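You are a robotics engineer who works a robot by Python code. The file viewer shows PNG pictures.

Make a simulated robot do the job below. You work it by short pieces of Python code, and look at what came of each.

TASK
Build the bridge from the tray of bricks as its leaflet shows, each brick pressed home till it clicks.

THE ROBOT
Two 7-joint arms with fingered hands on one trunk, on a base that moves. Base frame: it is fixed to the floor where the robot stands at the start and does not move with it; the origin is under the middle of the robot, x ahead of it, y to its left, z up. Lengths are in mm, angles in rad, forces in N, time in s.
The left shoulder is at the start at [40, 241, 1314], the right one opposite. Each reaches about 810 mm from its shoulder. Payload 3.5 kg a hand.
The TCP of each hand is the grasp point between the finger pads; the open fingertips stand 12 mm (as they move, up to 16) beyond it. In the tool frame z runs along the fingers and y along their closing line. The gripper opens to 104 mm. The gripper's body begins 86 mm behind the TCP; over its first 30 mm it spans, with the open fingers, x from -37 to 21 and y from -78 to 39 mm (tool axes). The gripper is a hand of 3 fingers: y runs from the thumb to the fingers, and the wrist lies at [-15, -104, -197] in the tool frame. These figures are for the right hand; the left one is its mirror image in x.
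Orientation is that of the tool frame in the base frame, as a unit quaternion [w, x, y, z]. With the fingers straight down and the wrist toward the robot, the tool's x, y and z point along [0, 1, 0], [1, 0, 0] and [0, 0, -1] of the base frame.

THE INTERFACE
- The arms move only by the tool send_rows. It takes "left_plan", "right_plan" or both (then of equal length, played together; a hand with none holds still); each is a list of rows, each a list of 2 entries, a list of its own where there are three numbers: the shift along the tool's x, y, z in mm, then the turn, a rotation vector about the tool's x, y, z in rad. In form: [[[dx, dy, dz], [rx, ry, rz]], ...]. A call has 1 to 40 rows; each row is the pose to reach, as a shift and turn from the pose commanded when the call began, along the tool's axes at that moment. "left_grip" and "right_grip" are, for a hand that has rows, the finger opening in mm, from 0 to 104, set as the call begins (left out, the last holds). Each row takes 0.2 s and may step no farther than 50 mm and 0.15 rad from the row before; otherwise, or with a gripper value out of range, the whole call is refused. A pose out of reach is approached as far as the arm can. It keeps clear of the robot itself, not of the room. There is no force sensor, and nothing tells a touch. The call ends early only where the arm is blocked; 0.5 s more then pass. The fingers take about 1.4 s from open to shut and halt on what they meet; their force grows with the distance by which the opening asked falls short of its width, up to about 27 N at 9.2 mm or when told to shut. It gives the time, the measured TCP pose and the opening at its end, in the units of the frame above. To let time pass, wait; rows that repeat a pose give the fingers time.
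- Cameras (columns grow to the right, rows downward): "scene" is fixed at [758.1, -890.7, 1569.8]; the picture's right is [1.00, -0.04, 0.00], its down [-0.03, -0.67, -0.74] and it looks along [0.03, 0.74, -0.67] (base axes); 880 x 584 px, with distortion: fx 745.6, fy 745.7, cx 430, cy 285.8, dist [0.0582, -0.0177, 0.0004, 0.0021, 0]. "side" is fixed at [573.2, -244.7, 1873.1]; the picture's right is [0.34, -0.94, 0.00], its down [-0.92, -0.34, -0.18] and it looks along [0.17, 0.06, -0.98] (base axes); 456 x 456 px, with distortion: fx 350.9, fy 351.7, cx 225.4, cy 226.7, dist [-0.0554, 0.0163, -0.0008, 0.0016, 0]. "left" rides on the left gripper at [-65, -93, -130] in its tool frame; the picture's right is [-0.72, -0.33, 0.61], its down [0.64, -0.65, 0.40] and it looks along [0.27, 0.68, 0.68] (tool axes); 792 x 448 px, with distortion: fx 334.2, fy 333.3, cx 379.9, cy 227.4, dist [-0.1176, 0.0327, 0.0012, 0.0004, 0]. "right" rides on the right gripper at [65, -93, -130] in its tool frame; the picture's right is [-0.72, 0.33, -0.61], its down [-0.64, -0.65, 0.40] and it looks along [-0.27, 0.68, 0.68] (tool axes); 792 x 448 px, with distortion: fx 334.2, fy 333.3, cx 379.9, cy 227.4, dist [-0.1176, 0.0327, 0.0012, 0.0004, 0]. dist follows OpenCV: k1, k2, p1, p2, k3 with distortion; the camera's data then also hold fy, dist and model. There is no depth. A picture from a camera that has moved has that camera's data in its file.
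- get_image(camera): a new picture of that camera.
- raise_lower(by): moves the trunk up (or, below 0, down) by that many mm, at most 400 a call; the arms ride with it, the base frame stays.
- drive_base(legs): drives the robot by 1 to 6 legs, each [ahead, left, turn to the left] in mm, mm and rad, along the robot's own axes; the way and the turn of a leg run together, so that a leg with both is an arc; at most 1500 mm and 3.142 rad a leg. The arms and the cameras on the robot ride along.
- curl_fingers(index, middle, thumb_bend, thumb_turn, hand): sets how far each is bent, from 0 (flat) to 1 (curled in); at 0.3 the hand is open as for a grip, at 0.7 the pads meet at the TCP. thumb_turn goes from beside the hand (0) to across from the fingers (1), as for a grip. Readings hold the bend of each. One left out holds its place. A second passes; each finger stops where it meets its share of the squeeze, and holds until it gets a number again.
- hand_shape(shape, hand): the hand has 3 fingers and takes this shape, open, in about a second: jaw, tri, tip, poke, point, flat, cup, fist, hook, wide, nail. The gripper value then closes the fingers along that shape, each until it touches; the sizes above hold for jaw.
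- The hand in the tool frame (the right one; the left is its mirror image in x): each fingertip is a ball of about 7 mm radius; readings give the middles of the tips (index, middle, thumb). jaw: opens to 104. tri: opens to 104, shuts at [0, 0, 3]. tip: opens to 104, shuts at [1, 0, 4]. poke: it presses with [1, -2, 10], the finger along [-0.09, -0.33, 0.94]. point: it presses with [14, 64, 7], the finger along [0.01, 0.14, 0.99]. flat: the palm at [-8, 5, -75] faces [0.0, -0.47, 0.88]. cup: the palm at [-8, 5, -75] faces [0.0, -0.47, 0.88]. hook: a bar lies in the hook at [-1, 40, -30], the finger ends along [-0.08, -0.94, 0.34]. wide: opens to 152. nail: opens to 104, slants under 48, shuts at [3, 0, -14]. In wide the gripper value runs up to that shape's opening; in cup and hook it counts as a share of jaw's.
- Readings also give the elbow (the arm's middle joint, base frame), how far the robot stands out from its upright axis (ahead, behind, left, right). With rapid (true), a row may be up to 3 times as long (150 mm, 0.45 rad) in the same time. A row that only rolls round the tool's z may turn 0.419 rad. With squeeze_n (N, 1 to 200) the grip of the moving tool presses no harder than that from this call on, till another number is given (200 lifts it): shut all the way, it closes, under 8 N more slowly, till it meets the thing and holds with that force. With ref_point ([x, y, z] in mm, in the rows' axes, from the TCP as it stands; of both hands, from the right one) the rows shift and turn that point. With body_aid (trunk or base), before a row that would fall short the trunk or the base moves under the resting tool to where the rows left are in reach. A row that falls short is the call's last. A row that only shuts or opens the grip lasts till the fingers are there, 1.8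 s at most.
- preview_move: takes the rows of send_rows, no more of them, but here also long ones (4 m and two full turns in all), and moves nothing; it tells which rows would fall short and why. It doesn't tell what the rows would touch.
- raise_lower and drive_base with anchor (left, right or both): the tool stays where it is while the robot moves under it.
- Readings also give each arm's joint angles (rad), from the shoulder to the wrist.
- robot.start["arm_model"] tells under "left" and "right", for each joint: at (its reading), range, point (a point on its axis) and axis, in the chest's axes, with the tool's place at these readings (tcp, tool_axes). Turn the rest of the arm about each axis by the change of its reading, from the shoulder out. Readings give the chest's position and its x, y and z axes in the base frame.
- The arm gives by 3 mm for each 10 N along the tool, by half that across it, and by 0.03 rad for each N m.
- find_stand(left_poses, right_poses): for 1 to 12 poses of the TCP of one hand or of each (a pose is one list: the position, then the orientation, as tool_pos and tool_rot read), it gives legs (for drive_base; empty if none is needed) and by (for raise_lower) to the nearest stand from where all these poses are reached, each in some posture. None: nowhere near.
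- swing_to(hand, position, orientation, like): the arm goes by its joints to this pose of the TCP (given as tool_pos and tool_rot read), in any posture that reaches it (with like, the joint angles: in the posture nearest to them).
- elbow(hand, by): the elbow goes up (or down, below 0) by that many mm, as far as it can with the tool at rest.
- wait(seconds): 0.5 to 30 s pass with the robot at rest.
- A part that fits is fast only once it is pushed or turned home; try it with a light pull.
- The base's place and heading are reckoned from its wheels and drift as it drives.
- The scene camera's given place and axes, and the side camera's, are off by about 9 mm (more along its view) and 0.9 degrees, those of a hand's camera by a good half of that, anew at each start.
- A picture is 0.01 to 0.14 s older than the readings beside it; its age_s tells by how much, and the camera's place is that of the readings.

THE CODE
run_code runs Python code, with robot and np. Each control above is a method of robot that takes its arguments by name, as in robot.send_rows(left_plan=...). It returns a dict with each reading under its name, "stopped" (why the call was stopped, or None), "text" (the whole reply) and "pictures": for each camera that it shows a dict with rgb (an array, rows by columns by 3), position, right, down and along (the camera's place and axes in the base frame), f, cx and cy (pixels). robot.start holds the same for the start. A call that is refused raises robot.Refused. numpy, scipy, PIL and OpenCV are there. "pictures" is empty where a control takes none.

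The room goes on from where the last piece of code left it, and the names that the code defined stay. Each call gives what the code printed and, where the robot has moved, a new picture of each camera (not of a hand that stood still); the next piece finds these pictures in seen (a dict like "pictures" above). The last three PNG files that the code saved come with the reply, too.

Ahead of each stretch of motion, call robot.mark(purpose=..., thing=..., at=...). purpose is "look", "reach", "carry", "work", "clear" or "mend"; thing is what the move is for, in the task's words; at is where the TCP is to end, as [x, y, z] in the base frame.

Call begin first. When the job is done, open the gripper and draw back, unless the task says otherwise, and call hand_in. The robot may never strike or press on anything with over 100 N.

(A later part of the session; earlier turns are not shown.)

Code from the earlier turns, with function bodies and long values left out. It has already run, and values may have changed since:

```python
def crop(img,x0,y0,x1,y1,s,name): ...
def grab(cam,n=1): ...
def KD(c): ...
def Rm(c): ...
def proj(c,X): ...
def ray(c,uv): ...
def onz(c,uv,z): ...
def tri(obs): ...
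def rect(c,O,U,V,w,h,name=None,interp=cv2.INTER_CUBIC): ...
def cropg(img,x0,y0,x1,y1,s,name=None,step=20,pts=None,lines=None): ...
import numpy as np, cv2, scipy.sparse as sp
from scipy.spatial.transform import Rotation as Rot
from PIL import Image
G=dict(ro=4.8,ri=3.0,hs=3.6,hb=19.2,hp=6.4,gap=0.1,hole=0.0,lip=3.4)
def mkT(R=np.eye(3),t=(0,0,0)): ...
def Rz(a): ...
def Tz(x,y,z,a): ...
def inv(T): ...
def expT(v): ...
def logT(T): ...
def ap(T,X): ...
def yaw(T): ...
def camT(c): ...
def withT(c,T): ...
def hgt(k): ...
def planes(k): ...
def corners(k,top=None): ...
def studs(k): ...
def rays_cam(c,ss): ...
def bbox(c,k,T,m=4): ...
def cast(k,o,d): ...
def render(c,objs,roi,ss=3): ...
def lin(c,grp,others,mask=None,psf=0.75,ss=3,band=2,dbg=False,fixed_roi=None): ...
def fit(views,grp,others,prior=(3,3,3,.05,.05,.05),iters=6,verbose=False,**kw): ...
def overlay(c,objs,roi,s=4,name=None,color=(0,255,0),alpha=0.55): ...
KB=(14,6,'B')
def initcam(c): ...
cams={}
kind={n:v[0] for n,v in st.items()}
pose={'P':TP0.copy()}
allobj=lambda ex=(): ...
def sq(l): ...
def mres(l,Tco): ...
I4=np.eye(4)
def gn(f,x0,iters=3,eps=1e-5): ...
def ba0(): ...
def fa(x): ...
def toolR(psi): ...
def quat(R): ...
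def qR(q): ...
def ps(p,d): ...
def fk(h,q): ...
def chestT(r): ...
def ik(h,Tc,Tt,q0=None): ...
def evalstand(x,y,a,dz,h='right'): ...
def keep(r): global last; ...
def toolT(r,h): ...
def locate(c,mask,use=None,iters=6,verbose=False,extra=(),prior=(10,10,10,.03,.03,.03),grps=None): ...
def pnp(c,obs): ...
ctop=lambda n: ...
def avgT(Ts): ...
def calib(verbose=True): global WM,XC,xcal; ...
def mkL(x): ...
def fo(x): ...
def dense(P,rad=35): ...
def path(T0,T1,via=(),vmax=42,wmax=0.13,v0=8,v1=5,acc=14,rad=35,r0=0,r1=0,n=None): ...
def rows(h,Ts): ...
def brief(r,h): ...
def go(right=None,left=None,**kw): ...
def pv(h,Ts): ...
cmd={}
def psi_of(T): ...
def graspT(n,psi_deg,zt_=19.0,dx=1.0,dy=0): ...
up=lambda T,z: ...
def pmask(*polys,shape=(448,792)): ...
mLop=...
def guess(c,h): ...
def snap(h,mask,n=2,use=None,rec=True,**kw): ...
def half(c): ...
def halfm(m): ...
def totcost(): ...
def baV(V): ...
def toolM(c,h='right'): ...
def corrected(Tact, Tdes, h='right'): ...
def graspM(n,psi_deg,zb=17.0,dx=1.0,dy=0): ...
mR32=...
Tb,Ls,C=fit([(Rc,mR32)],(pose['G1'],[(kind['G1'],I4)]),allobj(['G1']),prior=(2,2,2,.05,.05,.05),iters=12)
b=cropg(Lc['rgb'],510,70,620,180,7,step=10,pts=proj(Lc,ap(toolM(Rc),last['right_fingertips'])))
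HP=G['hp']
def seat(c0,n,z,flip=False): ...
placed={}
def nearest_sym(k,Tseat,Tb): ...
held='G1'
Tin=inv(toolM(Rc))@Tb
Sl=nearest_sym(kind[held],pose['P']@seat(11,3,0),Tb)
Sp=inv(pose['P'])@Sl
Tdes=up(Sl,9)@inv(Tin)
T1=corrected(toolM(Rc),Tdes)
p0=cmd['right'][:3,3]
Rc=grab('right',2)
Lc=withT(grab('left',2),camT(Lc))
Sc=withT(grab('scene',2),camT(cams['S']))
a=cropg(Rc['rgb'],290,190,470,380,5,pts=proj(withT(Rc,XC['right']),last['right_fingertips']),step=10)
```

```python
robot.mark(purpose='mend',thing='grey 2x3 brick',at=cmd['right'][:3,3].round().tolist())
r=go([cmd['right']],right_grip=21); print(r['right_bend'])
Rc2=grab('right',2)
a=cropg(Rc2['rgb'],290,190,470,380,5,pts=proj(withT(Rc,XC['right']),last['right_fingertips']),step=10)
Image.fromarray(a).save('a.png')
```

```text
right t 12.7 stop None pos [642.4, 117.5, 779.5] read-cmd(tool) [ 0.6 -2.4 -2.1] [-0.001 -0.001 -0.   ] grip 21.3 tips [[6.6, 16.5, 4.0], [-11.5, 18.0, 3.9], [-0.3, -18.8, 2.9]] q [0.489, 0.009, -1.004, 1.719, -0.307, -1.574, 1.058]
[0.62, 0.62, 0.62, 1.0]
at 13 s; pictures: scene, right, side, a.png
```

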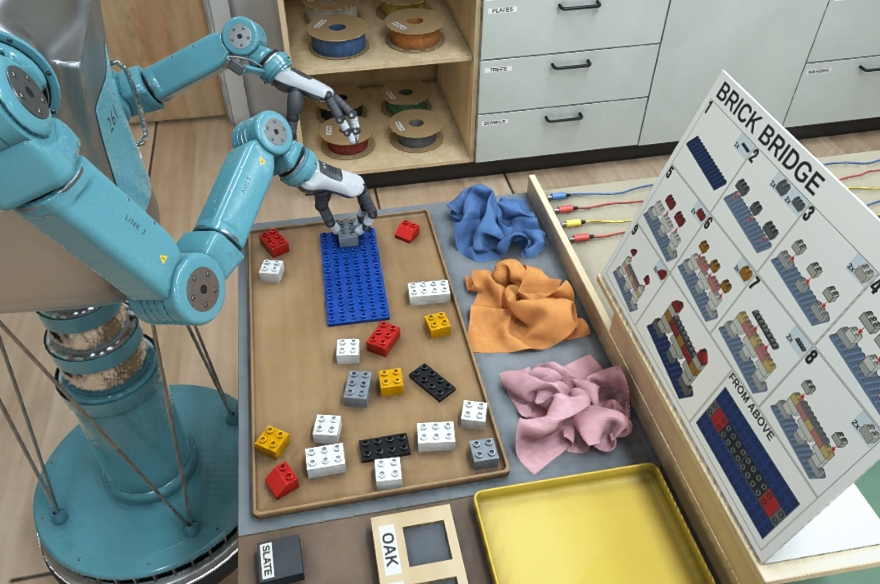

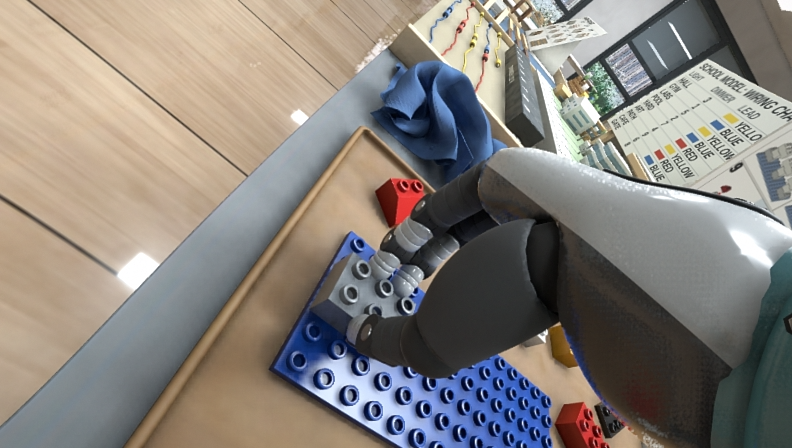

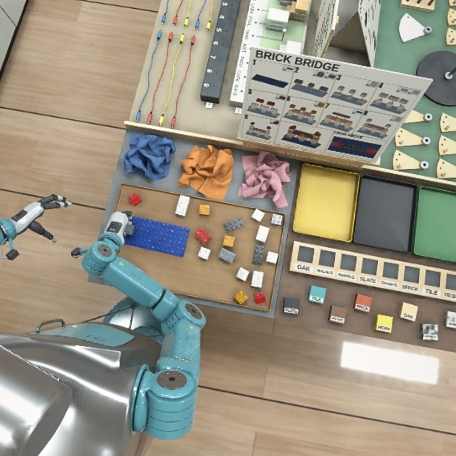

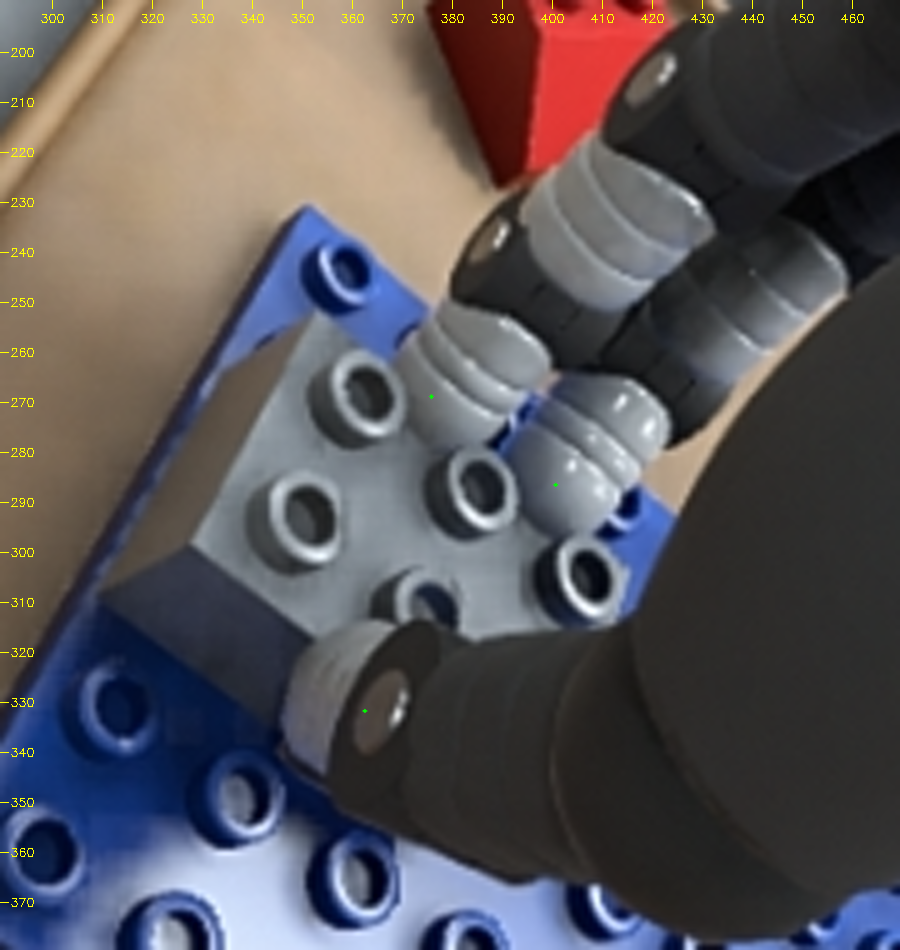

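```python
def capsules(r,Tt,h='right'):
    ti,tm,tt=[np.array(v) for v in r[h+'_fingertips']]; C=[]; sx=1 if h=='right' else -1
    for t,x in ((ti,11*sx),(tm,-12*sx)):
        o=t[1]-17
        a=np.array([(t[0]*0.7+x*0.3),t[1]+11-0.1*o,t[2]-10]); b=np.array([x,39+0.55*o,-29]); c=np.array([x,28,-74])
        C+=[(t,a,8.5),(a,b,10),(b,c,11.5)]
    o=tt[1]+18.5
    a=np.array([tt[0],tt[1]-9-0.25*o,tt[2]-17]); b=np.array([0,-41+0.3*o,-43]); c=np.array([0,-38,-85])
    C+=[(tt,a,9.5),(a,b,12),(b,c,19),((0,15,-88),(-8*sx,-50,-125),33),((-8*sx,-50,-135),(-15*sx,-104,-197),52),((65*sx,-95,-138),(-15*sx,-90,-170),26)]
    C=[(ap(Tt,a),ap(Tt,b),rr) for a,b,rr in C]
    el=ap(inv(WM),r[h+'_elbow']); C.append((ap(Tt,(-15*sx,-104,-197)),el,55)); C.append((el,el,65))
    return C
def capmask(c,C,grow=1.0,beyond=None):
    n=rays_cam(c,1); d=np.dstack([n,np.ones(n.shape[:2],np.float32)]); d/=np.linalg.norm(d,axis=2,keepdims=True)
    Ti=inv(camT(c)); m=np.zeros(n.shape[:2],bool)
    for a,b,rr in C:
        a=ap(Ti,a); b=ap(Ti,b); k=int(np.linalg.norm(b-a)/(rr*0.5))+2
        for p in np.linspace(a,b,k):
            D=np.linalg.norm(p)
            if D<=rr+grow or p[2]<0: continue
            m|=(d@(p/D).astype(np.float32))>np.sqrt(1-((rr+grow)/D)**2)
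    return m
def showmask(c,m,roi,s):
    im=cropg(c['rgb'],*roi,s,step=0); mm=cv2.resize(m[roi[1]:roi[3],roi[0]:roi[2]].astype(np.uint8),None,fx=s,fy=s,interpolation=cv2.INTER_NEAREST)
    e=cv2.morphologyEx(mm,cv2.MORPH_GRADIENT,np.ones((3,3),np.uint8))>0; im[e]=(255,0,255); return im
pose.pop('G1',None); 
def struct(): return (pose['P'],[(KB,I4)]+[(kind[n],T) for n,T in placed.items()])
def loose(): return [(kind[n],pose[n]) for n in pose if n!='P']
def structobjs(): return [(k,pose['P']@T) for k,T in struct()[1]]
Rc=guess(grab('right',2),'right'); Tb=toolM(Rc)@up(Tin,3)
Rc,_=locate(half(Rc),halfm(mR32),grps=[(*struct(),loose()+[(kind[held],Tb)])],iters=8); Rc=withT(grab('right',2),camT(Rc))
Rc,_=locate(Rc,mR32,grps=[(*struct(),loose()+[(kind[held],Tb)])],iters=8,verbose=True)
Lc=withT(grab('left',2),camT(Lc)); Sc=withT(grab('scene',2),camT(cams['S']))
C=capsules(last,toolM(Rc)); mL=capmask(Lc,C)|mLop; mS=capmask(Sc,C)
Image.fromarray(showmask(Lc,mL,(480,0,792,300),4)).save('a.png'); Image.fromarray(showmask(Sc,mS,(200,100,420,340),5)).save('b.png')
```

```text
[-0.164  0.191 -0.202  0.001  0.     0.   ] 0.791 1
[-0.243  0.156  0.017  0.001  0.001 -0.   ] 0.747 1
[-0.097  0.077 -0.013  0.     0.     0.   ] 0.737 1
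[-0.052  0.038  0.008  0.     0.    -0.   ] 0.736 1
[-0.008  0.011 -0.01   0.     0.     0.   ] 0.736 1
at 13 s; pictures: a.png, b.png
```

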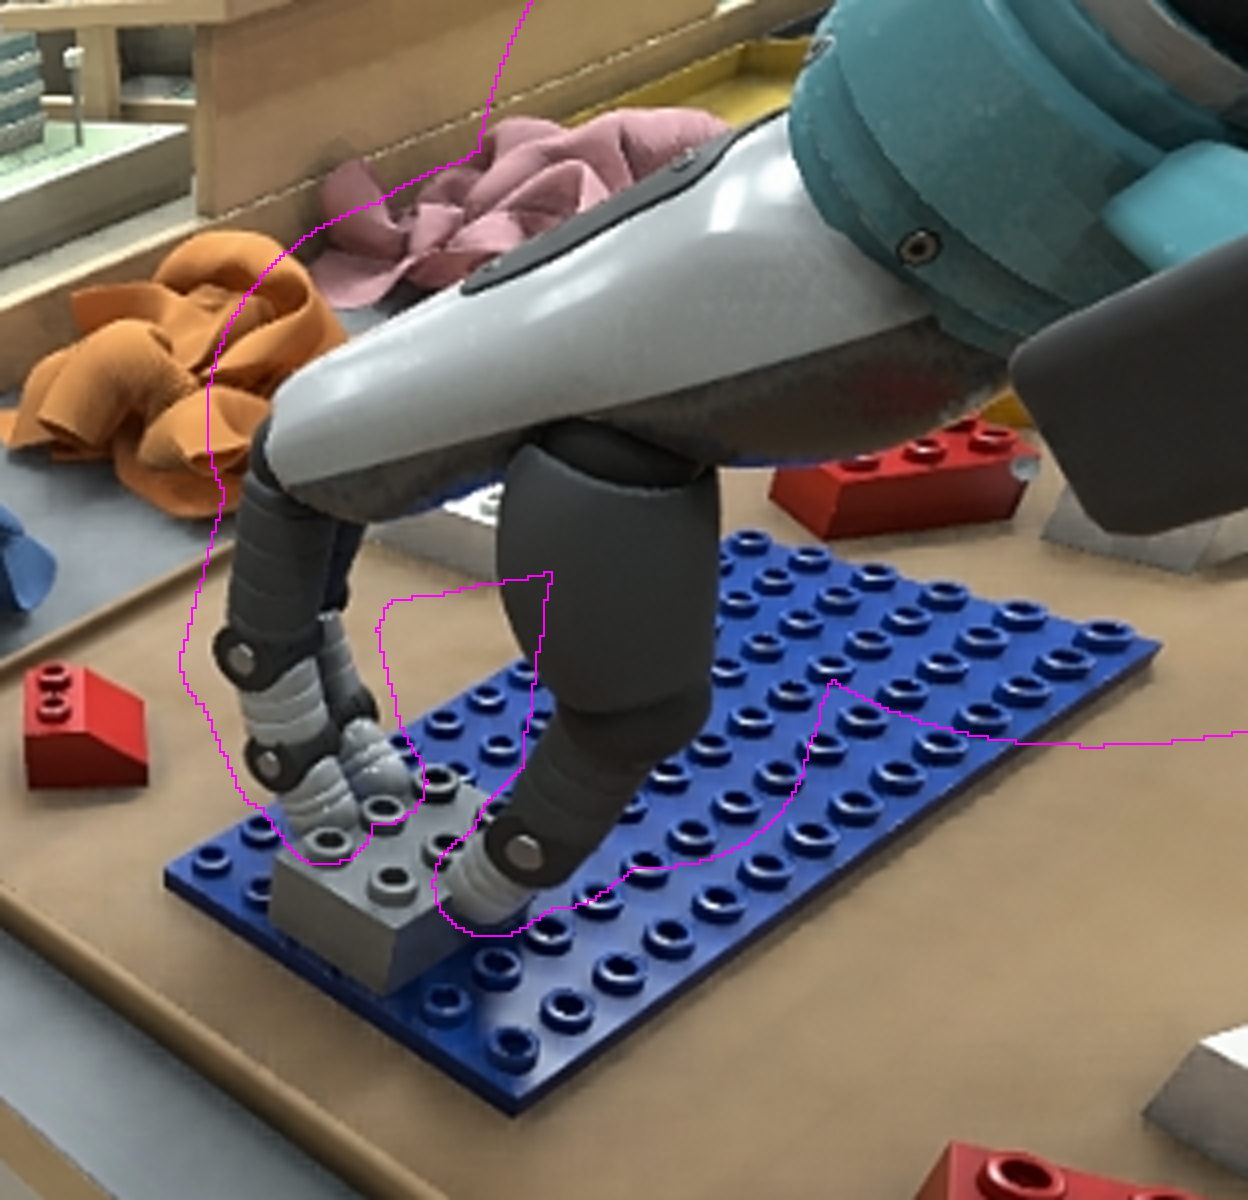

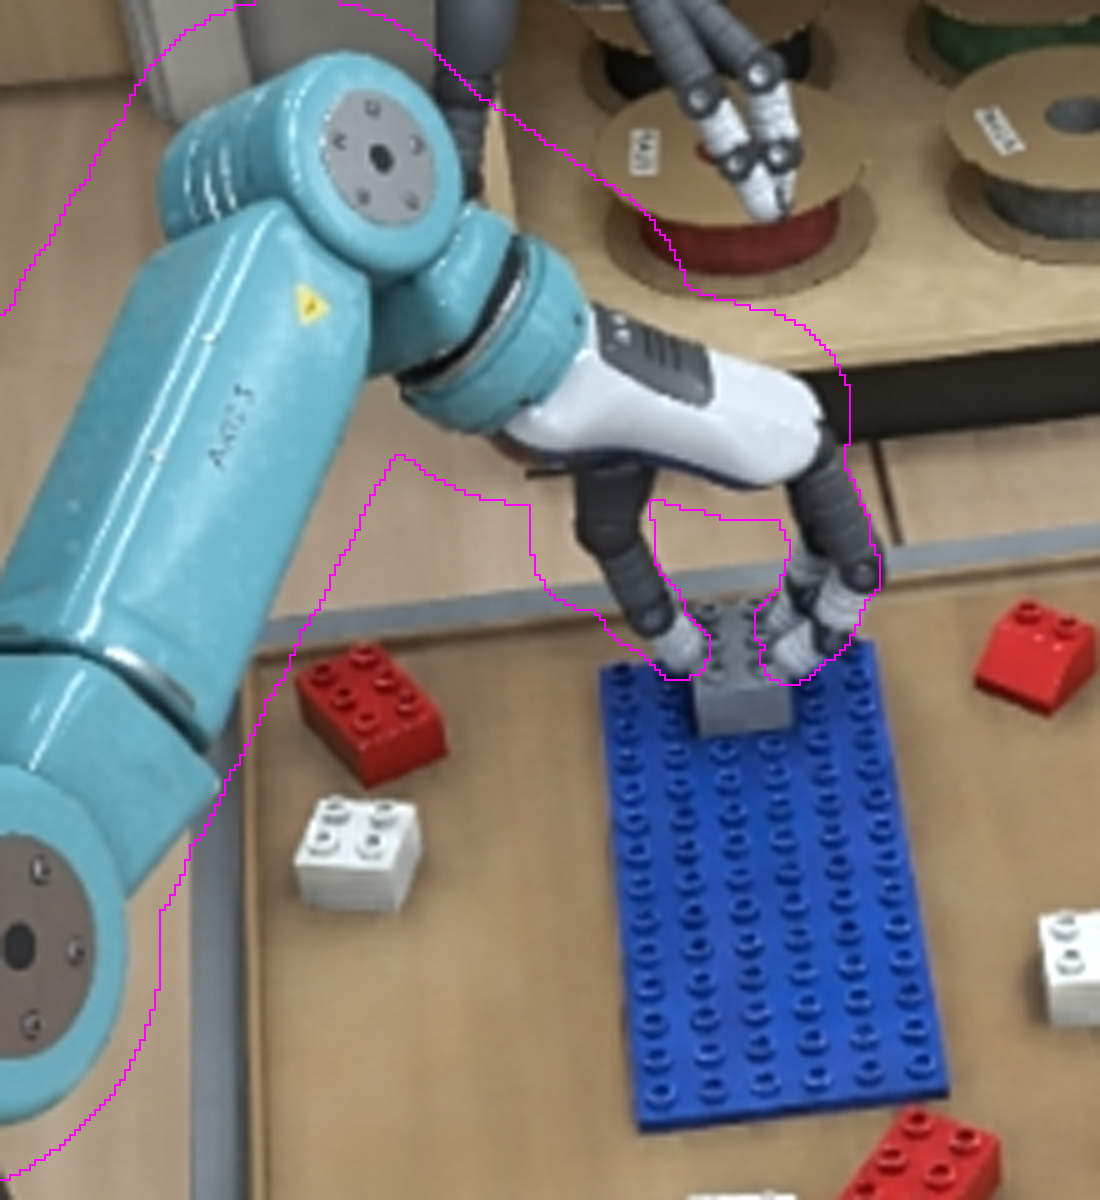

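```python
def capsules(r,Tt,h='right'):
    ti,tm,tt=[np.array(v) for v in r[h+'_fingertips']]; C=[]; sx=1 if h=='right' else -1
    for t,x in ((ti,11*sx),(tm,-12*sx)):
        o=t[1]-17
        a=np.array([(t[0]*0.7+x*0.3),t[1]+10-0.1*o,t[2]-11]); b=np.array([x,36+0.55*o,-32]); c=np.array([x,24,-74])
        C+=[(t,a,8),(a,b,9.5),(b,c,10.5)]
    o=tt[1]+18.5
    a=np.array([tt[0],tt[1]-7-0.25*o,tt[2]-17]); b=np.array([0,-34+0.4*o,-43]); c=np.array([0,-29,-82])
    C+=[(tt,a,8.5),(a,b,11),(b+[0,2,-8],c,17),((0,12,-90),(-8*sx,-48,-128),28),((-8*sx,-55,-140),(-15*sx,-104,-197),45),((68*sx,-100,-142),(-15*sx,-90,-170),19)]
    C=[(ap(Tt,a),ap(Tt,b),rr) for a,b,rr in C]
    el=ap(inv(WM),r[h+'_elbow']); C.append((ap(Tt,(-15*sx,-104,-197)),el,50)); C.append((el,el,60))
    return C
def capmask(c,C,objs=None,grow=1.0,own=False):
    n=rays_cam(c,1); d=np.dstack([n,np.ones(n.shape[:2],np.float32)]); nr=np.linalg.norm(d,axis=2); d/=nr[...,None]
    Ti=inv(camT(c)); Dm=np.full(n.shape[:2],1e5,np.float32)
    for a,b,rr in (C[:9] if own else C):
        a=ap(Ti,a); b=ap(Ti,b); k=int(np.linalg.norm(b-a)/(rr*0.5))+2
        for p in np.linspace(a,b,k):
            D=np.linalg.norm(p)
            if D<=rr+grow or p[2]<0: continue
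            s=d@p.astype(np.float32); q=(rr+grow)**2-(D*D-s*s); m=q>0
            Dm[m]=np.minimum(Dm[m],s[m]-np.sqrt(q[m]))
    m=Dm<1e5
    if objs:
        h,w=m.shape; Z=render(c,objs,(0,0,w,h),1)[0]*nr; m&=Dm<Z+1.0
        m=cv2.dilate(m.astype(np.uint8),np.ones((2,2),np.uint8))>0
    return m
mPalm=pmask([(490,143),(792,143),(792,448),(640,448),(560,335),(455,384),(420,370),(412,325),(425,290),(465,240),(430,205),(440,180)])
def masksfor(cs,Tt,objs,r=None):
    C=capsules(r or last,Tt); o={}
    for k,c in cs.items():
        o[k]=capmask(c,C,objs,own=(k=='R'))
        if k=='R': o[k]|=mPalm
        if k=='L': o[k]|=mLop
    return o
def fit2(views,grp,oth,prior,iters=8,coarse=True,verbose=False):
    Tg=grp[0]
    if coarse:
        Tg,_,_=fit([(half(c),halfm(m)) for c,m in views],(Tg,grp[1]),oth,prior=np.array(prior)*2,iters=8,band=3,verbose=verbose)
    return fit(views,(Tg,grp[1]),oth,prior=prior,iters=iters,verbose=verbose)
def show(cs,objs,Tb,ms=None,name='a.png',half_mm=52):
    ims=[]
    for k,c in cs.items():
        X=Tb[:3,3]+[0,0,8]; uv=proj(c,X)[0]; sc=np.linalg.norm(proj(c,X+c['right'])[0]-uv); hw=int(half_mm*sc); s=max(2,int(round(270/hw)))
        H,W=c['rgb'].shape[:2]; x0=int(np.clip(uv[0]-hw,0,W-2*hw)); y0=int(np.clip(uv[1]-hw,0,H-2*hw)); roi=(x0,y0,x0+2*hw,y0+2*hw)
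        a=overlay(c,objs,roi,s); b=showmask(c,ms[k],roi,s) if ms else cropg(c['rgb'],*roi,s,step=0)
        ims.append(np.vstack([cv2.resize(a,(540,540),interpolation=cv2.INTER_AREA),cv2.resize(b,(540,540),interpolation=cv2.INTER_AREA)]))
    Image.fromarray(np.hstack(ims)).save(name)
cs={'R':Rc,'L':Lc,'S':Sc}
for it in range(2):
    hb=[(kind[held],Tb)]; ms=masksfor(cs,toolM(cs['R']),structobjs()+loose()+hb)
    for k in cs: cs[k],_=locate(cs[k],ms[k],grps=[(*struct(),loose()+hb)],iters=6,prior=(10,10,10,.03,.03,.03) if k=='R' else ((1,1,1,.002,.002,.002) if k=='L' else (.2,.2,.2,.0002,.0002,.0002)))
    Tb,Ls,C=fit2([(cs[k],ms[k]) for k in cs],(Tb,[(kind[held],I4)]),structobjs()+loose(),prior=(3,3,3,.08,.08,.08))
    print('brick vs seat',logT(inv(pose['P']@Sp)@Tb).round(3),np.sqrt(np.diag(C)).round(3))
for k in cs:
    T2,_,C=fit([(cs[k],ms[k])],(Tb,[(kind[held],I4)]),structobjs()+loose(),prior=(1,1,1,.03,.03,.03)); print(k,logT(inv(pose['P']@Sp)@T2).round(3))
print(logT(inv(camT(Sc))@camT(cs['S'])).round(4),logT(inv(camT(Lc))@camT(cs['L'])).round(4))
print((inv(toolM(cs['R']))@Tb).round(3))
show(cs,structobjs()+[(kind[held],Tb)],Tb,ms)
```

```text
brick vs seat [-0.007 -0.126  3.135 -0.01  -0.006  0.005] [0.074 0.098 0.081 0.003 0.002 0.002]
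brick vs seat [-9.600e-02 -1.890e-01  3.178e+00 -1.300e-02 -3.000e-03  3.000e-03] [0.071 0.096 0.078 0.002 0.002 0.002]
R [ 0.168  0.286  3.627 -0.007 -0.006  0.006]
L [-1.350e-01 -2.930e-01  3.128e+00 -1.500e-02 -3.000e-03 -2.000e-03]
S [-0.138 -0.345  3.009 -0.009  0.02  -0.005]
[ 0.0702 -0.0747 -0.0457 -0.     -0.0001 -0.0002] [ 8.0510e-01 -1.1083e+00 -9.0690e-01 -3.7000e-03 -3.2000e-03 -2.0000e-04]
[[ 1.0000e+00 -2.0000e-03 -2.0000e-03 -1.1560e+00]
 [-2.0000e-03 -1.0000e+00  2.6000e-02 -1.2400e-01]
 [-2.0000e-03 -2.6000e-02 -1.0000e+00  2.3003e+01]
 [ 0.0000e+00  0.0000e+00  0.0000e+00  1.0000e+00]]
at 13 s; pictures: a.png
```

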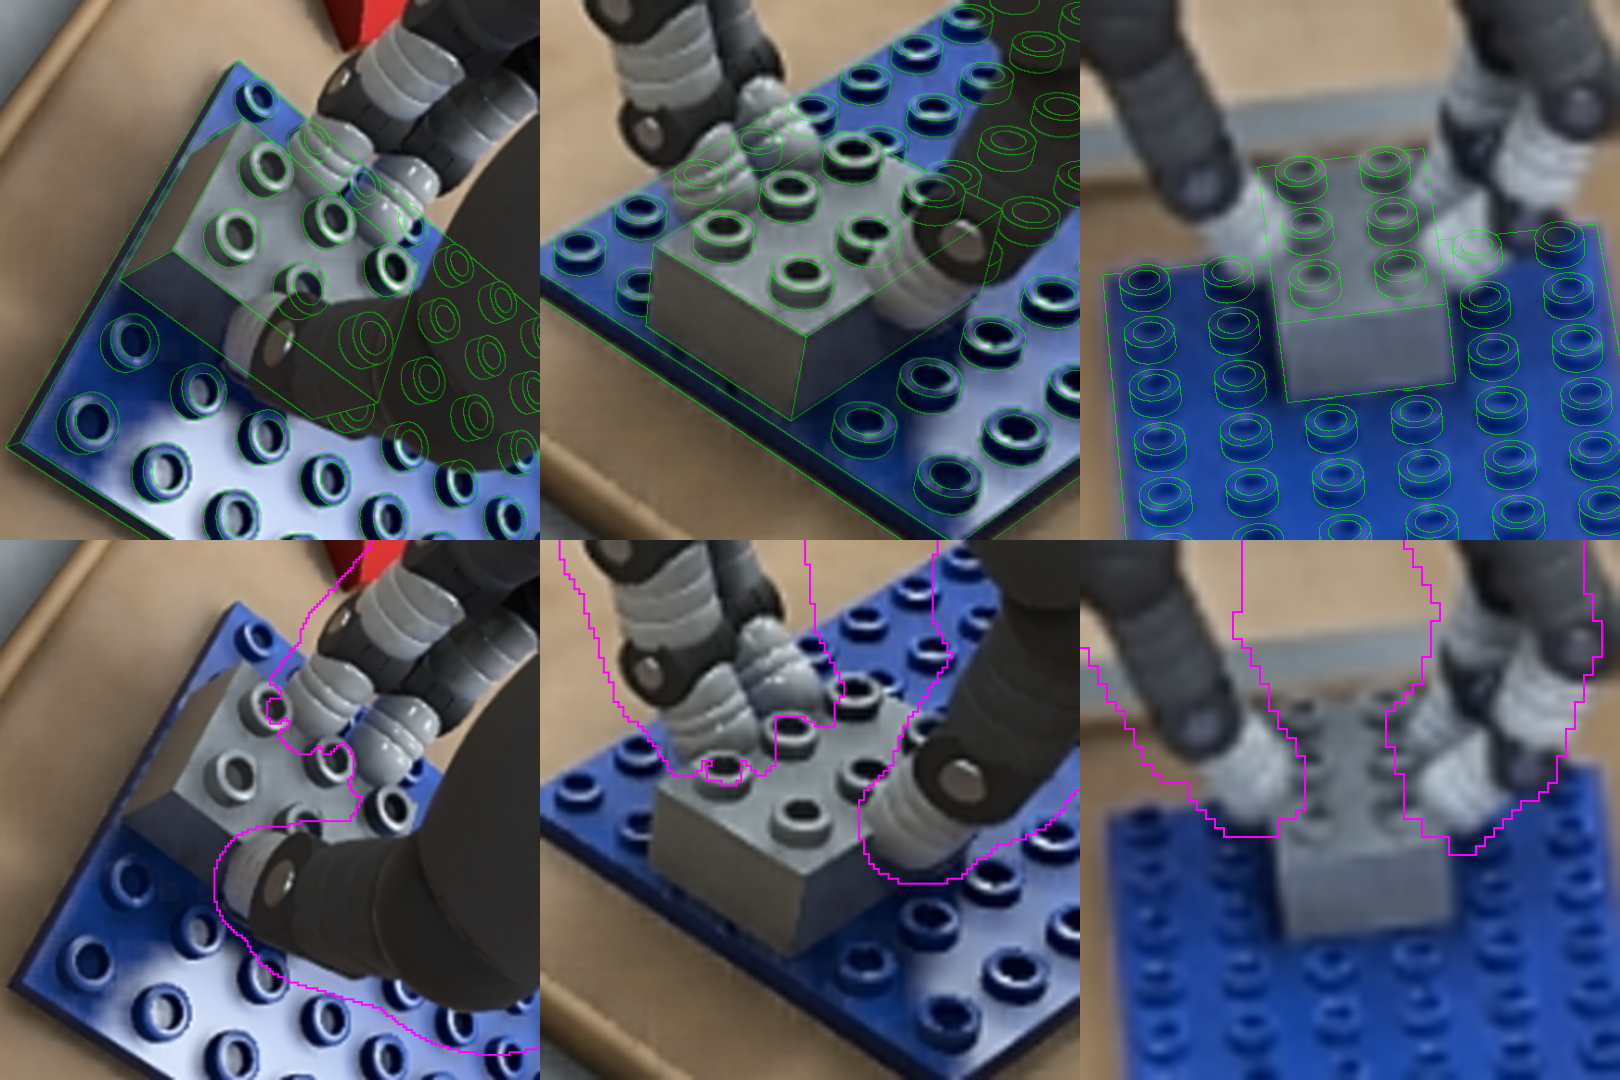

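```python
def measure(Tb,hold=True,n=2,name='a.png',coarse=True,each=False,keys='RLS',prior=(3,3,3,.08,.08,.08)):
    global cs,ms,Tact
    prev=cs; cs={}
    R_=grab('right',n); cs['R']=guess(R_,'right')
    if 'L' in keys: cs['L']=withT(grab('left',n),camT(Lref))
    if 'S' in keys: cs['S']=withT(grab('scene',n),camT(cams['S']))
    hb=[(kind[held],Tb)] if held else []
    ms=masksfor(cs,toolM(cs['R']),structobjs()+loose()+hb)
    c2,_=locate(half(cs['R']),halfm(ms['R']),grps=[(*struct(),loose()+hb)],iters=8,prior=(3,3,3,.008,.008,.008)); cs['R']=withT(cs['R'],camT(c2))
    for it in range(2):
        hb=[(kind[held],Tb)] if held else []; ms=masksfor(cs,toolM(cs['R']),structobjs()+loose()+hb)
        for k in cs: cs[k],_=locate(cs[k],ms[k],grps=[(*struct(),loose()+hb)],iters=6,prior=(3,3,3,.008,.008,.008) if k=='R' else ((1,1,1,.002,.002,.002) if k=='L' else (1,1,.1,.0002,.0002,.0002)))
        if held: Tb,Ls,C=fit2([(cs[k],ms[k]) for k in cs],(Tb,[(kind[held],I4)]),structobjs()+loose(),prior=prior,coarse=coarse and it==0)
    Tact=toolM(cs['R']); d=logT(inv(cmd['right'])@WM@Tact)
    print('actual-cmd (tool)',d[:3].round(2),d[3:].round(4),'| scene shift',(camT(cs['S'])[:3,3]-camT(cams['S'])[:3,3]).round(2) if 'S' in cs else '')
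    if held:
        d=logT(inv(pose['P']@Sp)@Tb); print('brick vs seat',d[:3].round(2),d[3:].round(3),'sd',np.sqrt(np.diag(C))[:3].round(2),'cost',[round(l['cost'],2) for l in Ls if l])
        Ti=inv(Tact)@Tb; print('brick in tool',Ti[:3,3].round(2),'up',Ti[:3,2].round(3),'yaw',round(((yaw(Ti)+np.pi/4)%(np.pi/2))-np.pi/4,3))
        if each:
            for k in cs:
                T2,_,_=fit([(cs[k],ms[k])],(Tb,[(kind[held],I4)]),structobjs()+loose(),prior=(1,1,1,.03,.03,.03)); print('  ',k,logT(inv(pose['P']@Sp)@T2).round(3))
        show(cs,structobjs()+[(kind[held],Tb)],Tb,None,name)
    return Tb
Lref=cs['L']; print(logT(inv(cmd['right'])@WM@toolM(cs['R'])).round(3))
robot.mark(purpose='work',thing='grey 2x3 brick',at=up(cmd['right'],-7)[:3,3].round().tolist())
T0=cmd['right'].copy(); r=go([up(T0,-2.5),up(T0,-5),up(T0,-7)])
Tb=measure(Tb,each=True)
```

```text
[ 0.231 -2.674 -1.079 -0.     0.003 -0.005]
right t 13.9 stop None pos [643.5, 117.8, 772.1] read-cmd(tool) [ 0.8 -1.3 -1.6] [-0.002  0.001 -0.   ] grip 22.8 tips [[6.6, 16.5, 4.0], [-11.5, 18.0, 3.9], [0.3, -19.6, 3.1]] q [0.483, 0.009, -1.005, 1.7, -0.314, -1.553, 1.066]
actual-cmd (tool) [ 0.56 -2.47 -1.85] [-0.0026  0.0029 -0.0043] | scene shift [0.17 0.12 0.16]
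brick vs seat [-0.09 -0.18  3.27] [-0.014 -0.003  0.004] sd [0.07 0.09 0.08] cost [0.45, 0.44, 0.42]
brick in tool [-1.47 -0.09 16.69] up [-0.002  0.028 -1.   ] yaw -0.003
   R [ 0.174  0.279  3.639 -0.009 -0.007  0.005]
   L [-1.050e-01 -3.010e-01  3.245e+00 -1.400e-02 -3.000e-03  1.000e-03]
   S [-1.840e-01 -3.490e-01  3.091e+00 -9.000e-03  2.100e-02  1.000e-03]
at 14 s; pictures: scene, right, side, a.png
```

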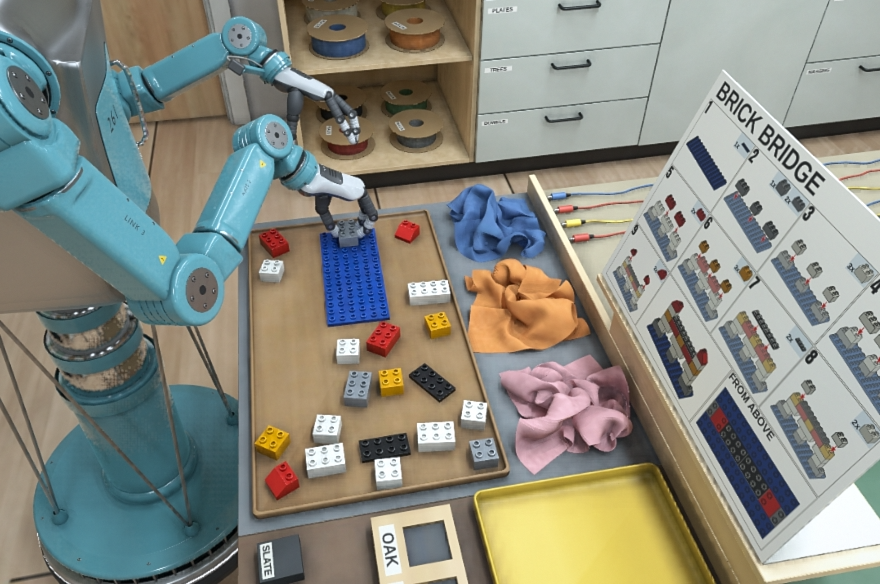

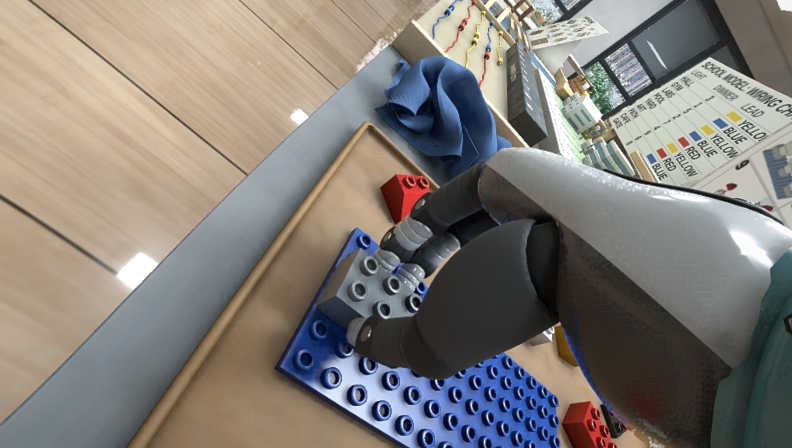

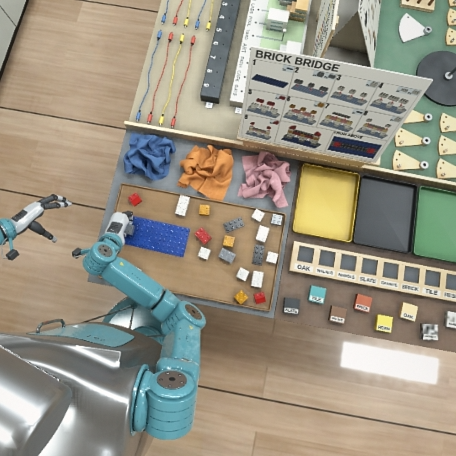

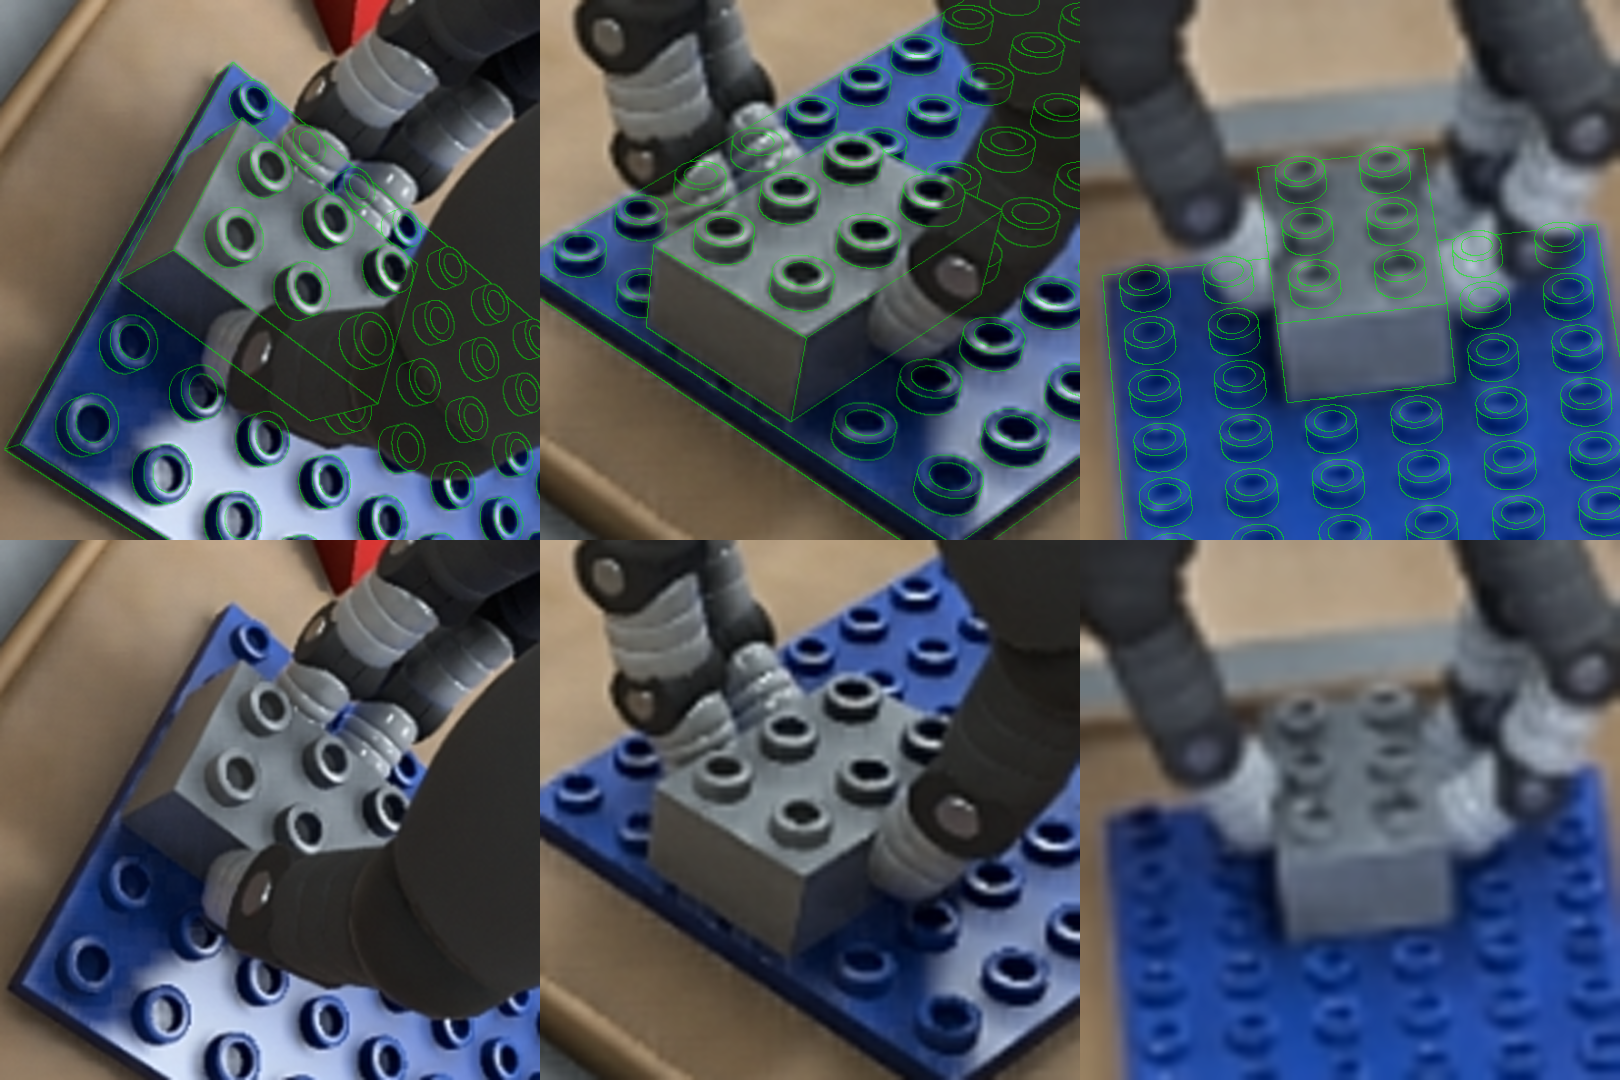

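```python
T0=cmd['right'].copy()
robot.mark(purpose='work',thing='grey 2x3 brick',at=up(T0,-7)[:3,3].round().tolist())
r=go([T0,T0,up(T0,-2.5),up(T0,-5),up(T0,-7)],right_grip=12); print(r['right_bend'])
Tb=measure(Tb,each=True)
```

```text
right t 15.6 stop None pos [643.5, 118.3, 766.2] read-cmd(tool) [ 1.3 -1.2 -2.7] [-0.002  0.004 -0.   ] grip 18.5 tips [[6.1, 16.2, 4.2], [-10.3, 16.5, 3.8], [0.7, -17.7, 2.0]] q [0.478, 0.009, -1.007, 1.686, -0.318, -1.536, 1.073]
[0.63, 0.63, 0.62, 1.0]
actual-cmd (tool) [ 0.56 -2.06 -3.88] [-0.0027  0.0051 -0.002 ] | scene shift [0.44 0.14 0.19]
brick vs seat [-0.07 -0.2   3.01] [ 0.004 -0.002  0.003] sd [0.07 0.1  0.08] cost [0.45, 0.42, 0.47]
brick in tool [-1.46 -0.19 11.98] up [ 0.001  0.046 -0.999] yaw -0.005
   R [ 0.213  0.257  3.362  0.009 -0.007  0.004]
   L [ 0.092 -0.208  3.204  0.006 -0.    -0.   ]
   S [-0.062 -0.395  2.949  0.005  0.024 -0.008]
at 16 s; pictures: scene, right, side, a.png
```

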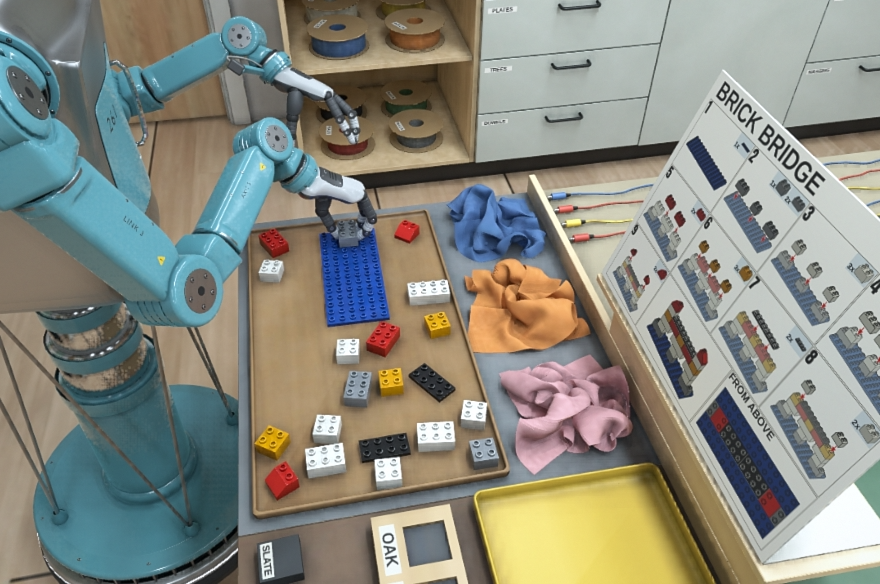

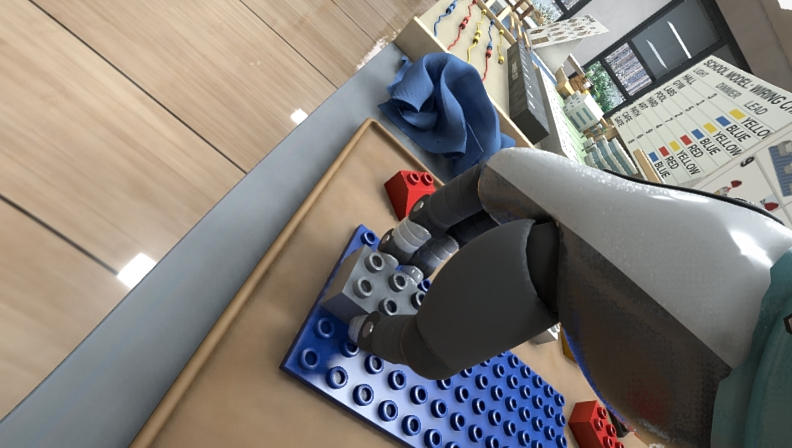

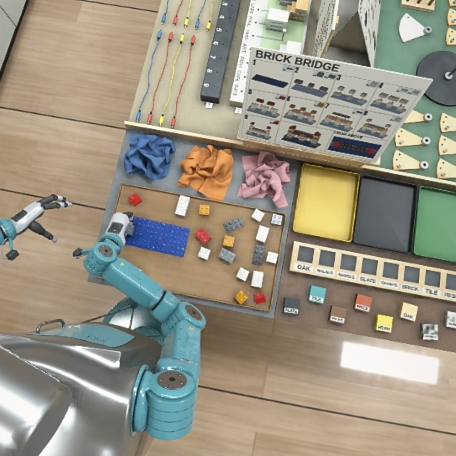

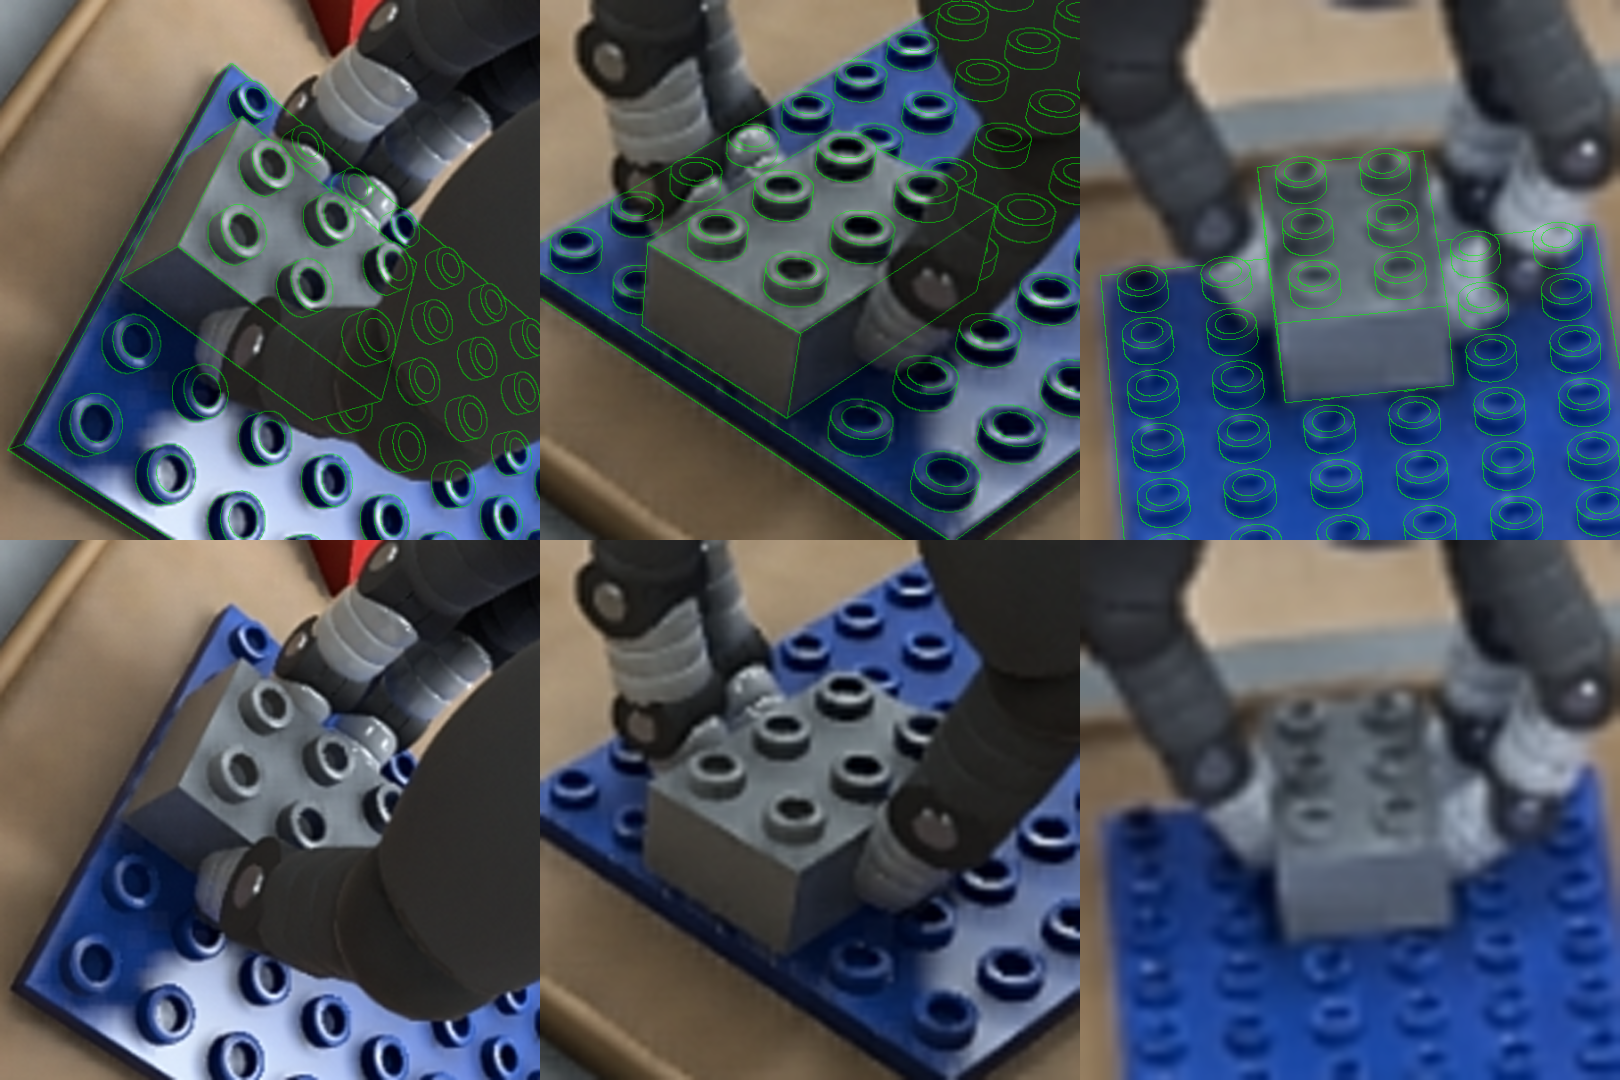

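```python
OFF=inv(cmd['right'])@WM@Tact; OFF[2,3]=-1.1; OFF[:3,:3]=Rot.from_rotvec([-0.001,0.003,-0.004]).as_matrix(); OFF[:2,3]=(0.3,-2.6)
def cmdfor(Tdes): return WM@Tdes@inv(OFF)       # map-frame tool pose -> command
def overseat(z,dx=1.5,dy=-1.0,psi=None,Sp_=None):
    S=pose['P']@(Sp if Sp_ is None else Sp_); a=yaw(S); ps_=psi_of(cmd['right']) if psi is None else np.radians(psi)
    R=toolR(a+np.round((ps_-a)/(np.pi/2))*np.pi/2); return mkT(R,S[:3,3]+[0,0,z]+R[:,0]*dx+R[:,1]*dy)
T0=cmd['right'].copy(); Tu=cmdfor(overseat(42))
robot.mark(purpose='work',thing='grey 2x3 brick',at=cmdfor(overseat(34))[:3,3].round().tolist())
r=go([up(T0,2)]+path(up(T0,2),Tu,r0=8),right_grip=40)
r=go([Tu,up(Tu,-1),up(Tu,-5),up(Tu,-10),up(Tu,-14),up(Tu,-17)],right_grip=0); print(r['right_bend'])
Tb=measure(Tb,each=True)
```

```text
right t 16.9 stop None pos [641.4, 119.6, 791.4] read-cmd(tool) [ 2.5 -2.6  1.8] [ 0.     0.002 -0.004] grip 40.9 tips [[5.9, 27.3, 3.8], [-11.3, 26.9, 4.2], [-0.5, -28.4, 2.9]] q [0.506, -0.017, -0.969, 1.737, -0.267, -1.634, 1.011]
right t 20.3 stop None pos [641.2, 118.1, 777.5] read-cmd(tool) [ 1.  -3.  -1.3] [-0.001  0.001 -0.005] grip 0.0 tips [[3.5, -16.0, -5.8], [-10.2, -7.4, -2.9], [-3.2, 23.2, -11.0]] q [0.489, -0.01, -0.974, 1.703, -0.279, -1.585, 1.026]
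[0.77, 0.75, 0.81, 1.0]
actual-cmd (tool) [ 1.71  1.79 -1.02] [-0.0001  0.0024  0.0105] | scene shift [2.11 0.54 0.65]
brick vs seat [1.26 0.38 1.76] [-0.058 -0.099  0.015] sd [0.15 0.12 0.16] cost [0.89, 0.58, 0.43]
brick in tool [-1.66 -3.7  23.16] up [-0.101 -0.057 -0.993] yaw -0.033
   R [ 0.911  0.102  1.095 -0.055 -0.094  0.013]
   L [ 0.036 -0.06   2.415 -0.079 -0.059  0.004]
   S [ 1.311  1.509  1.837 -0.113 -0.089  0.016]
at 20 s; pictures: scene, right, side, a.png
```

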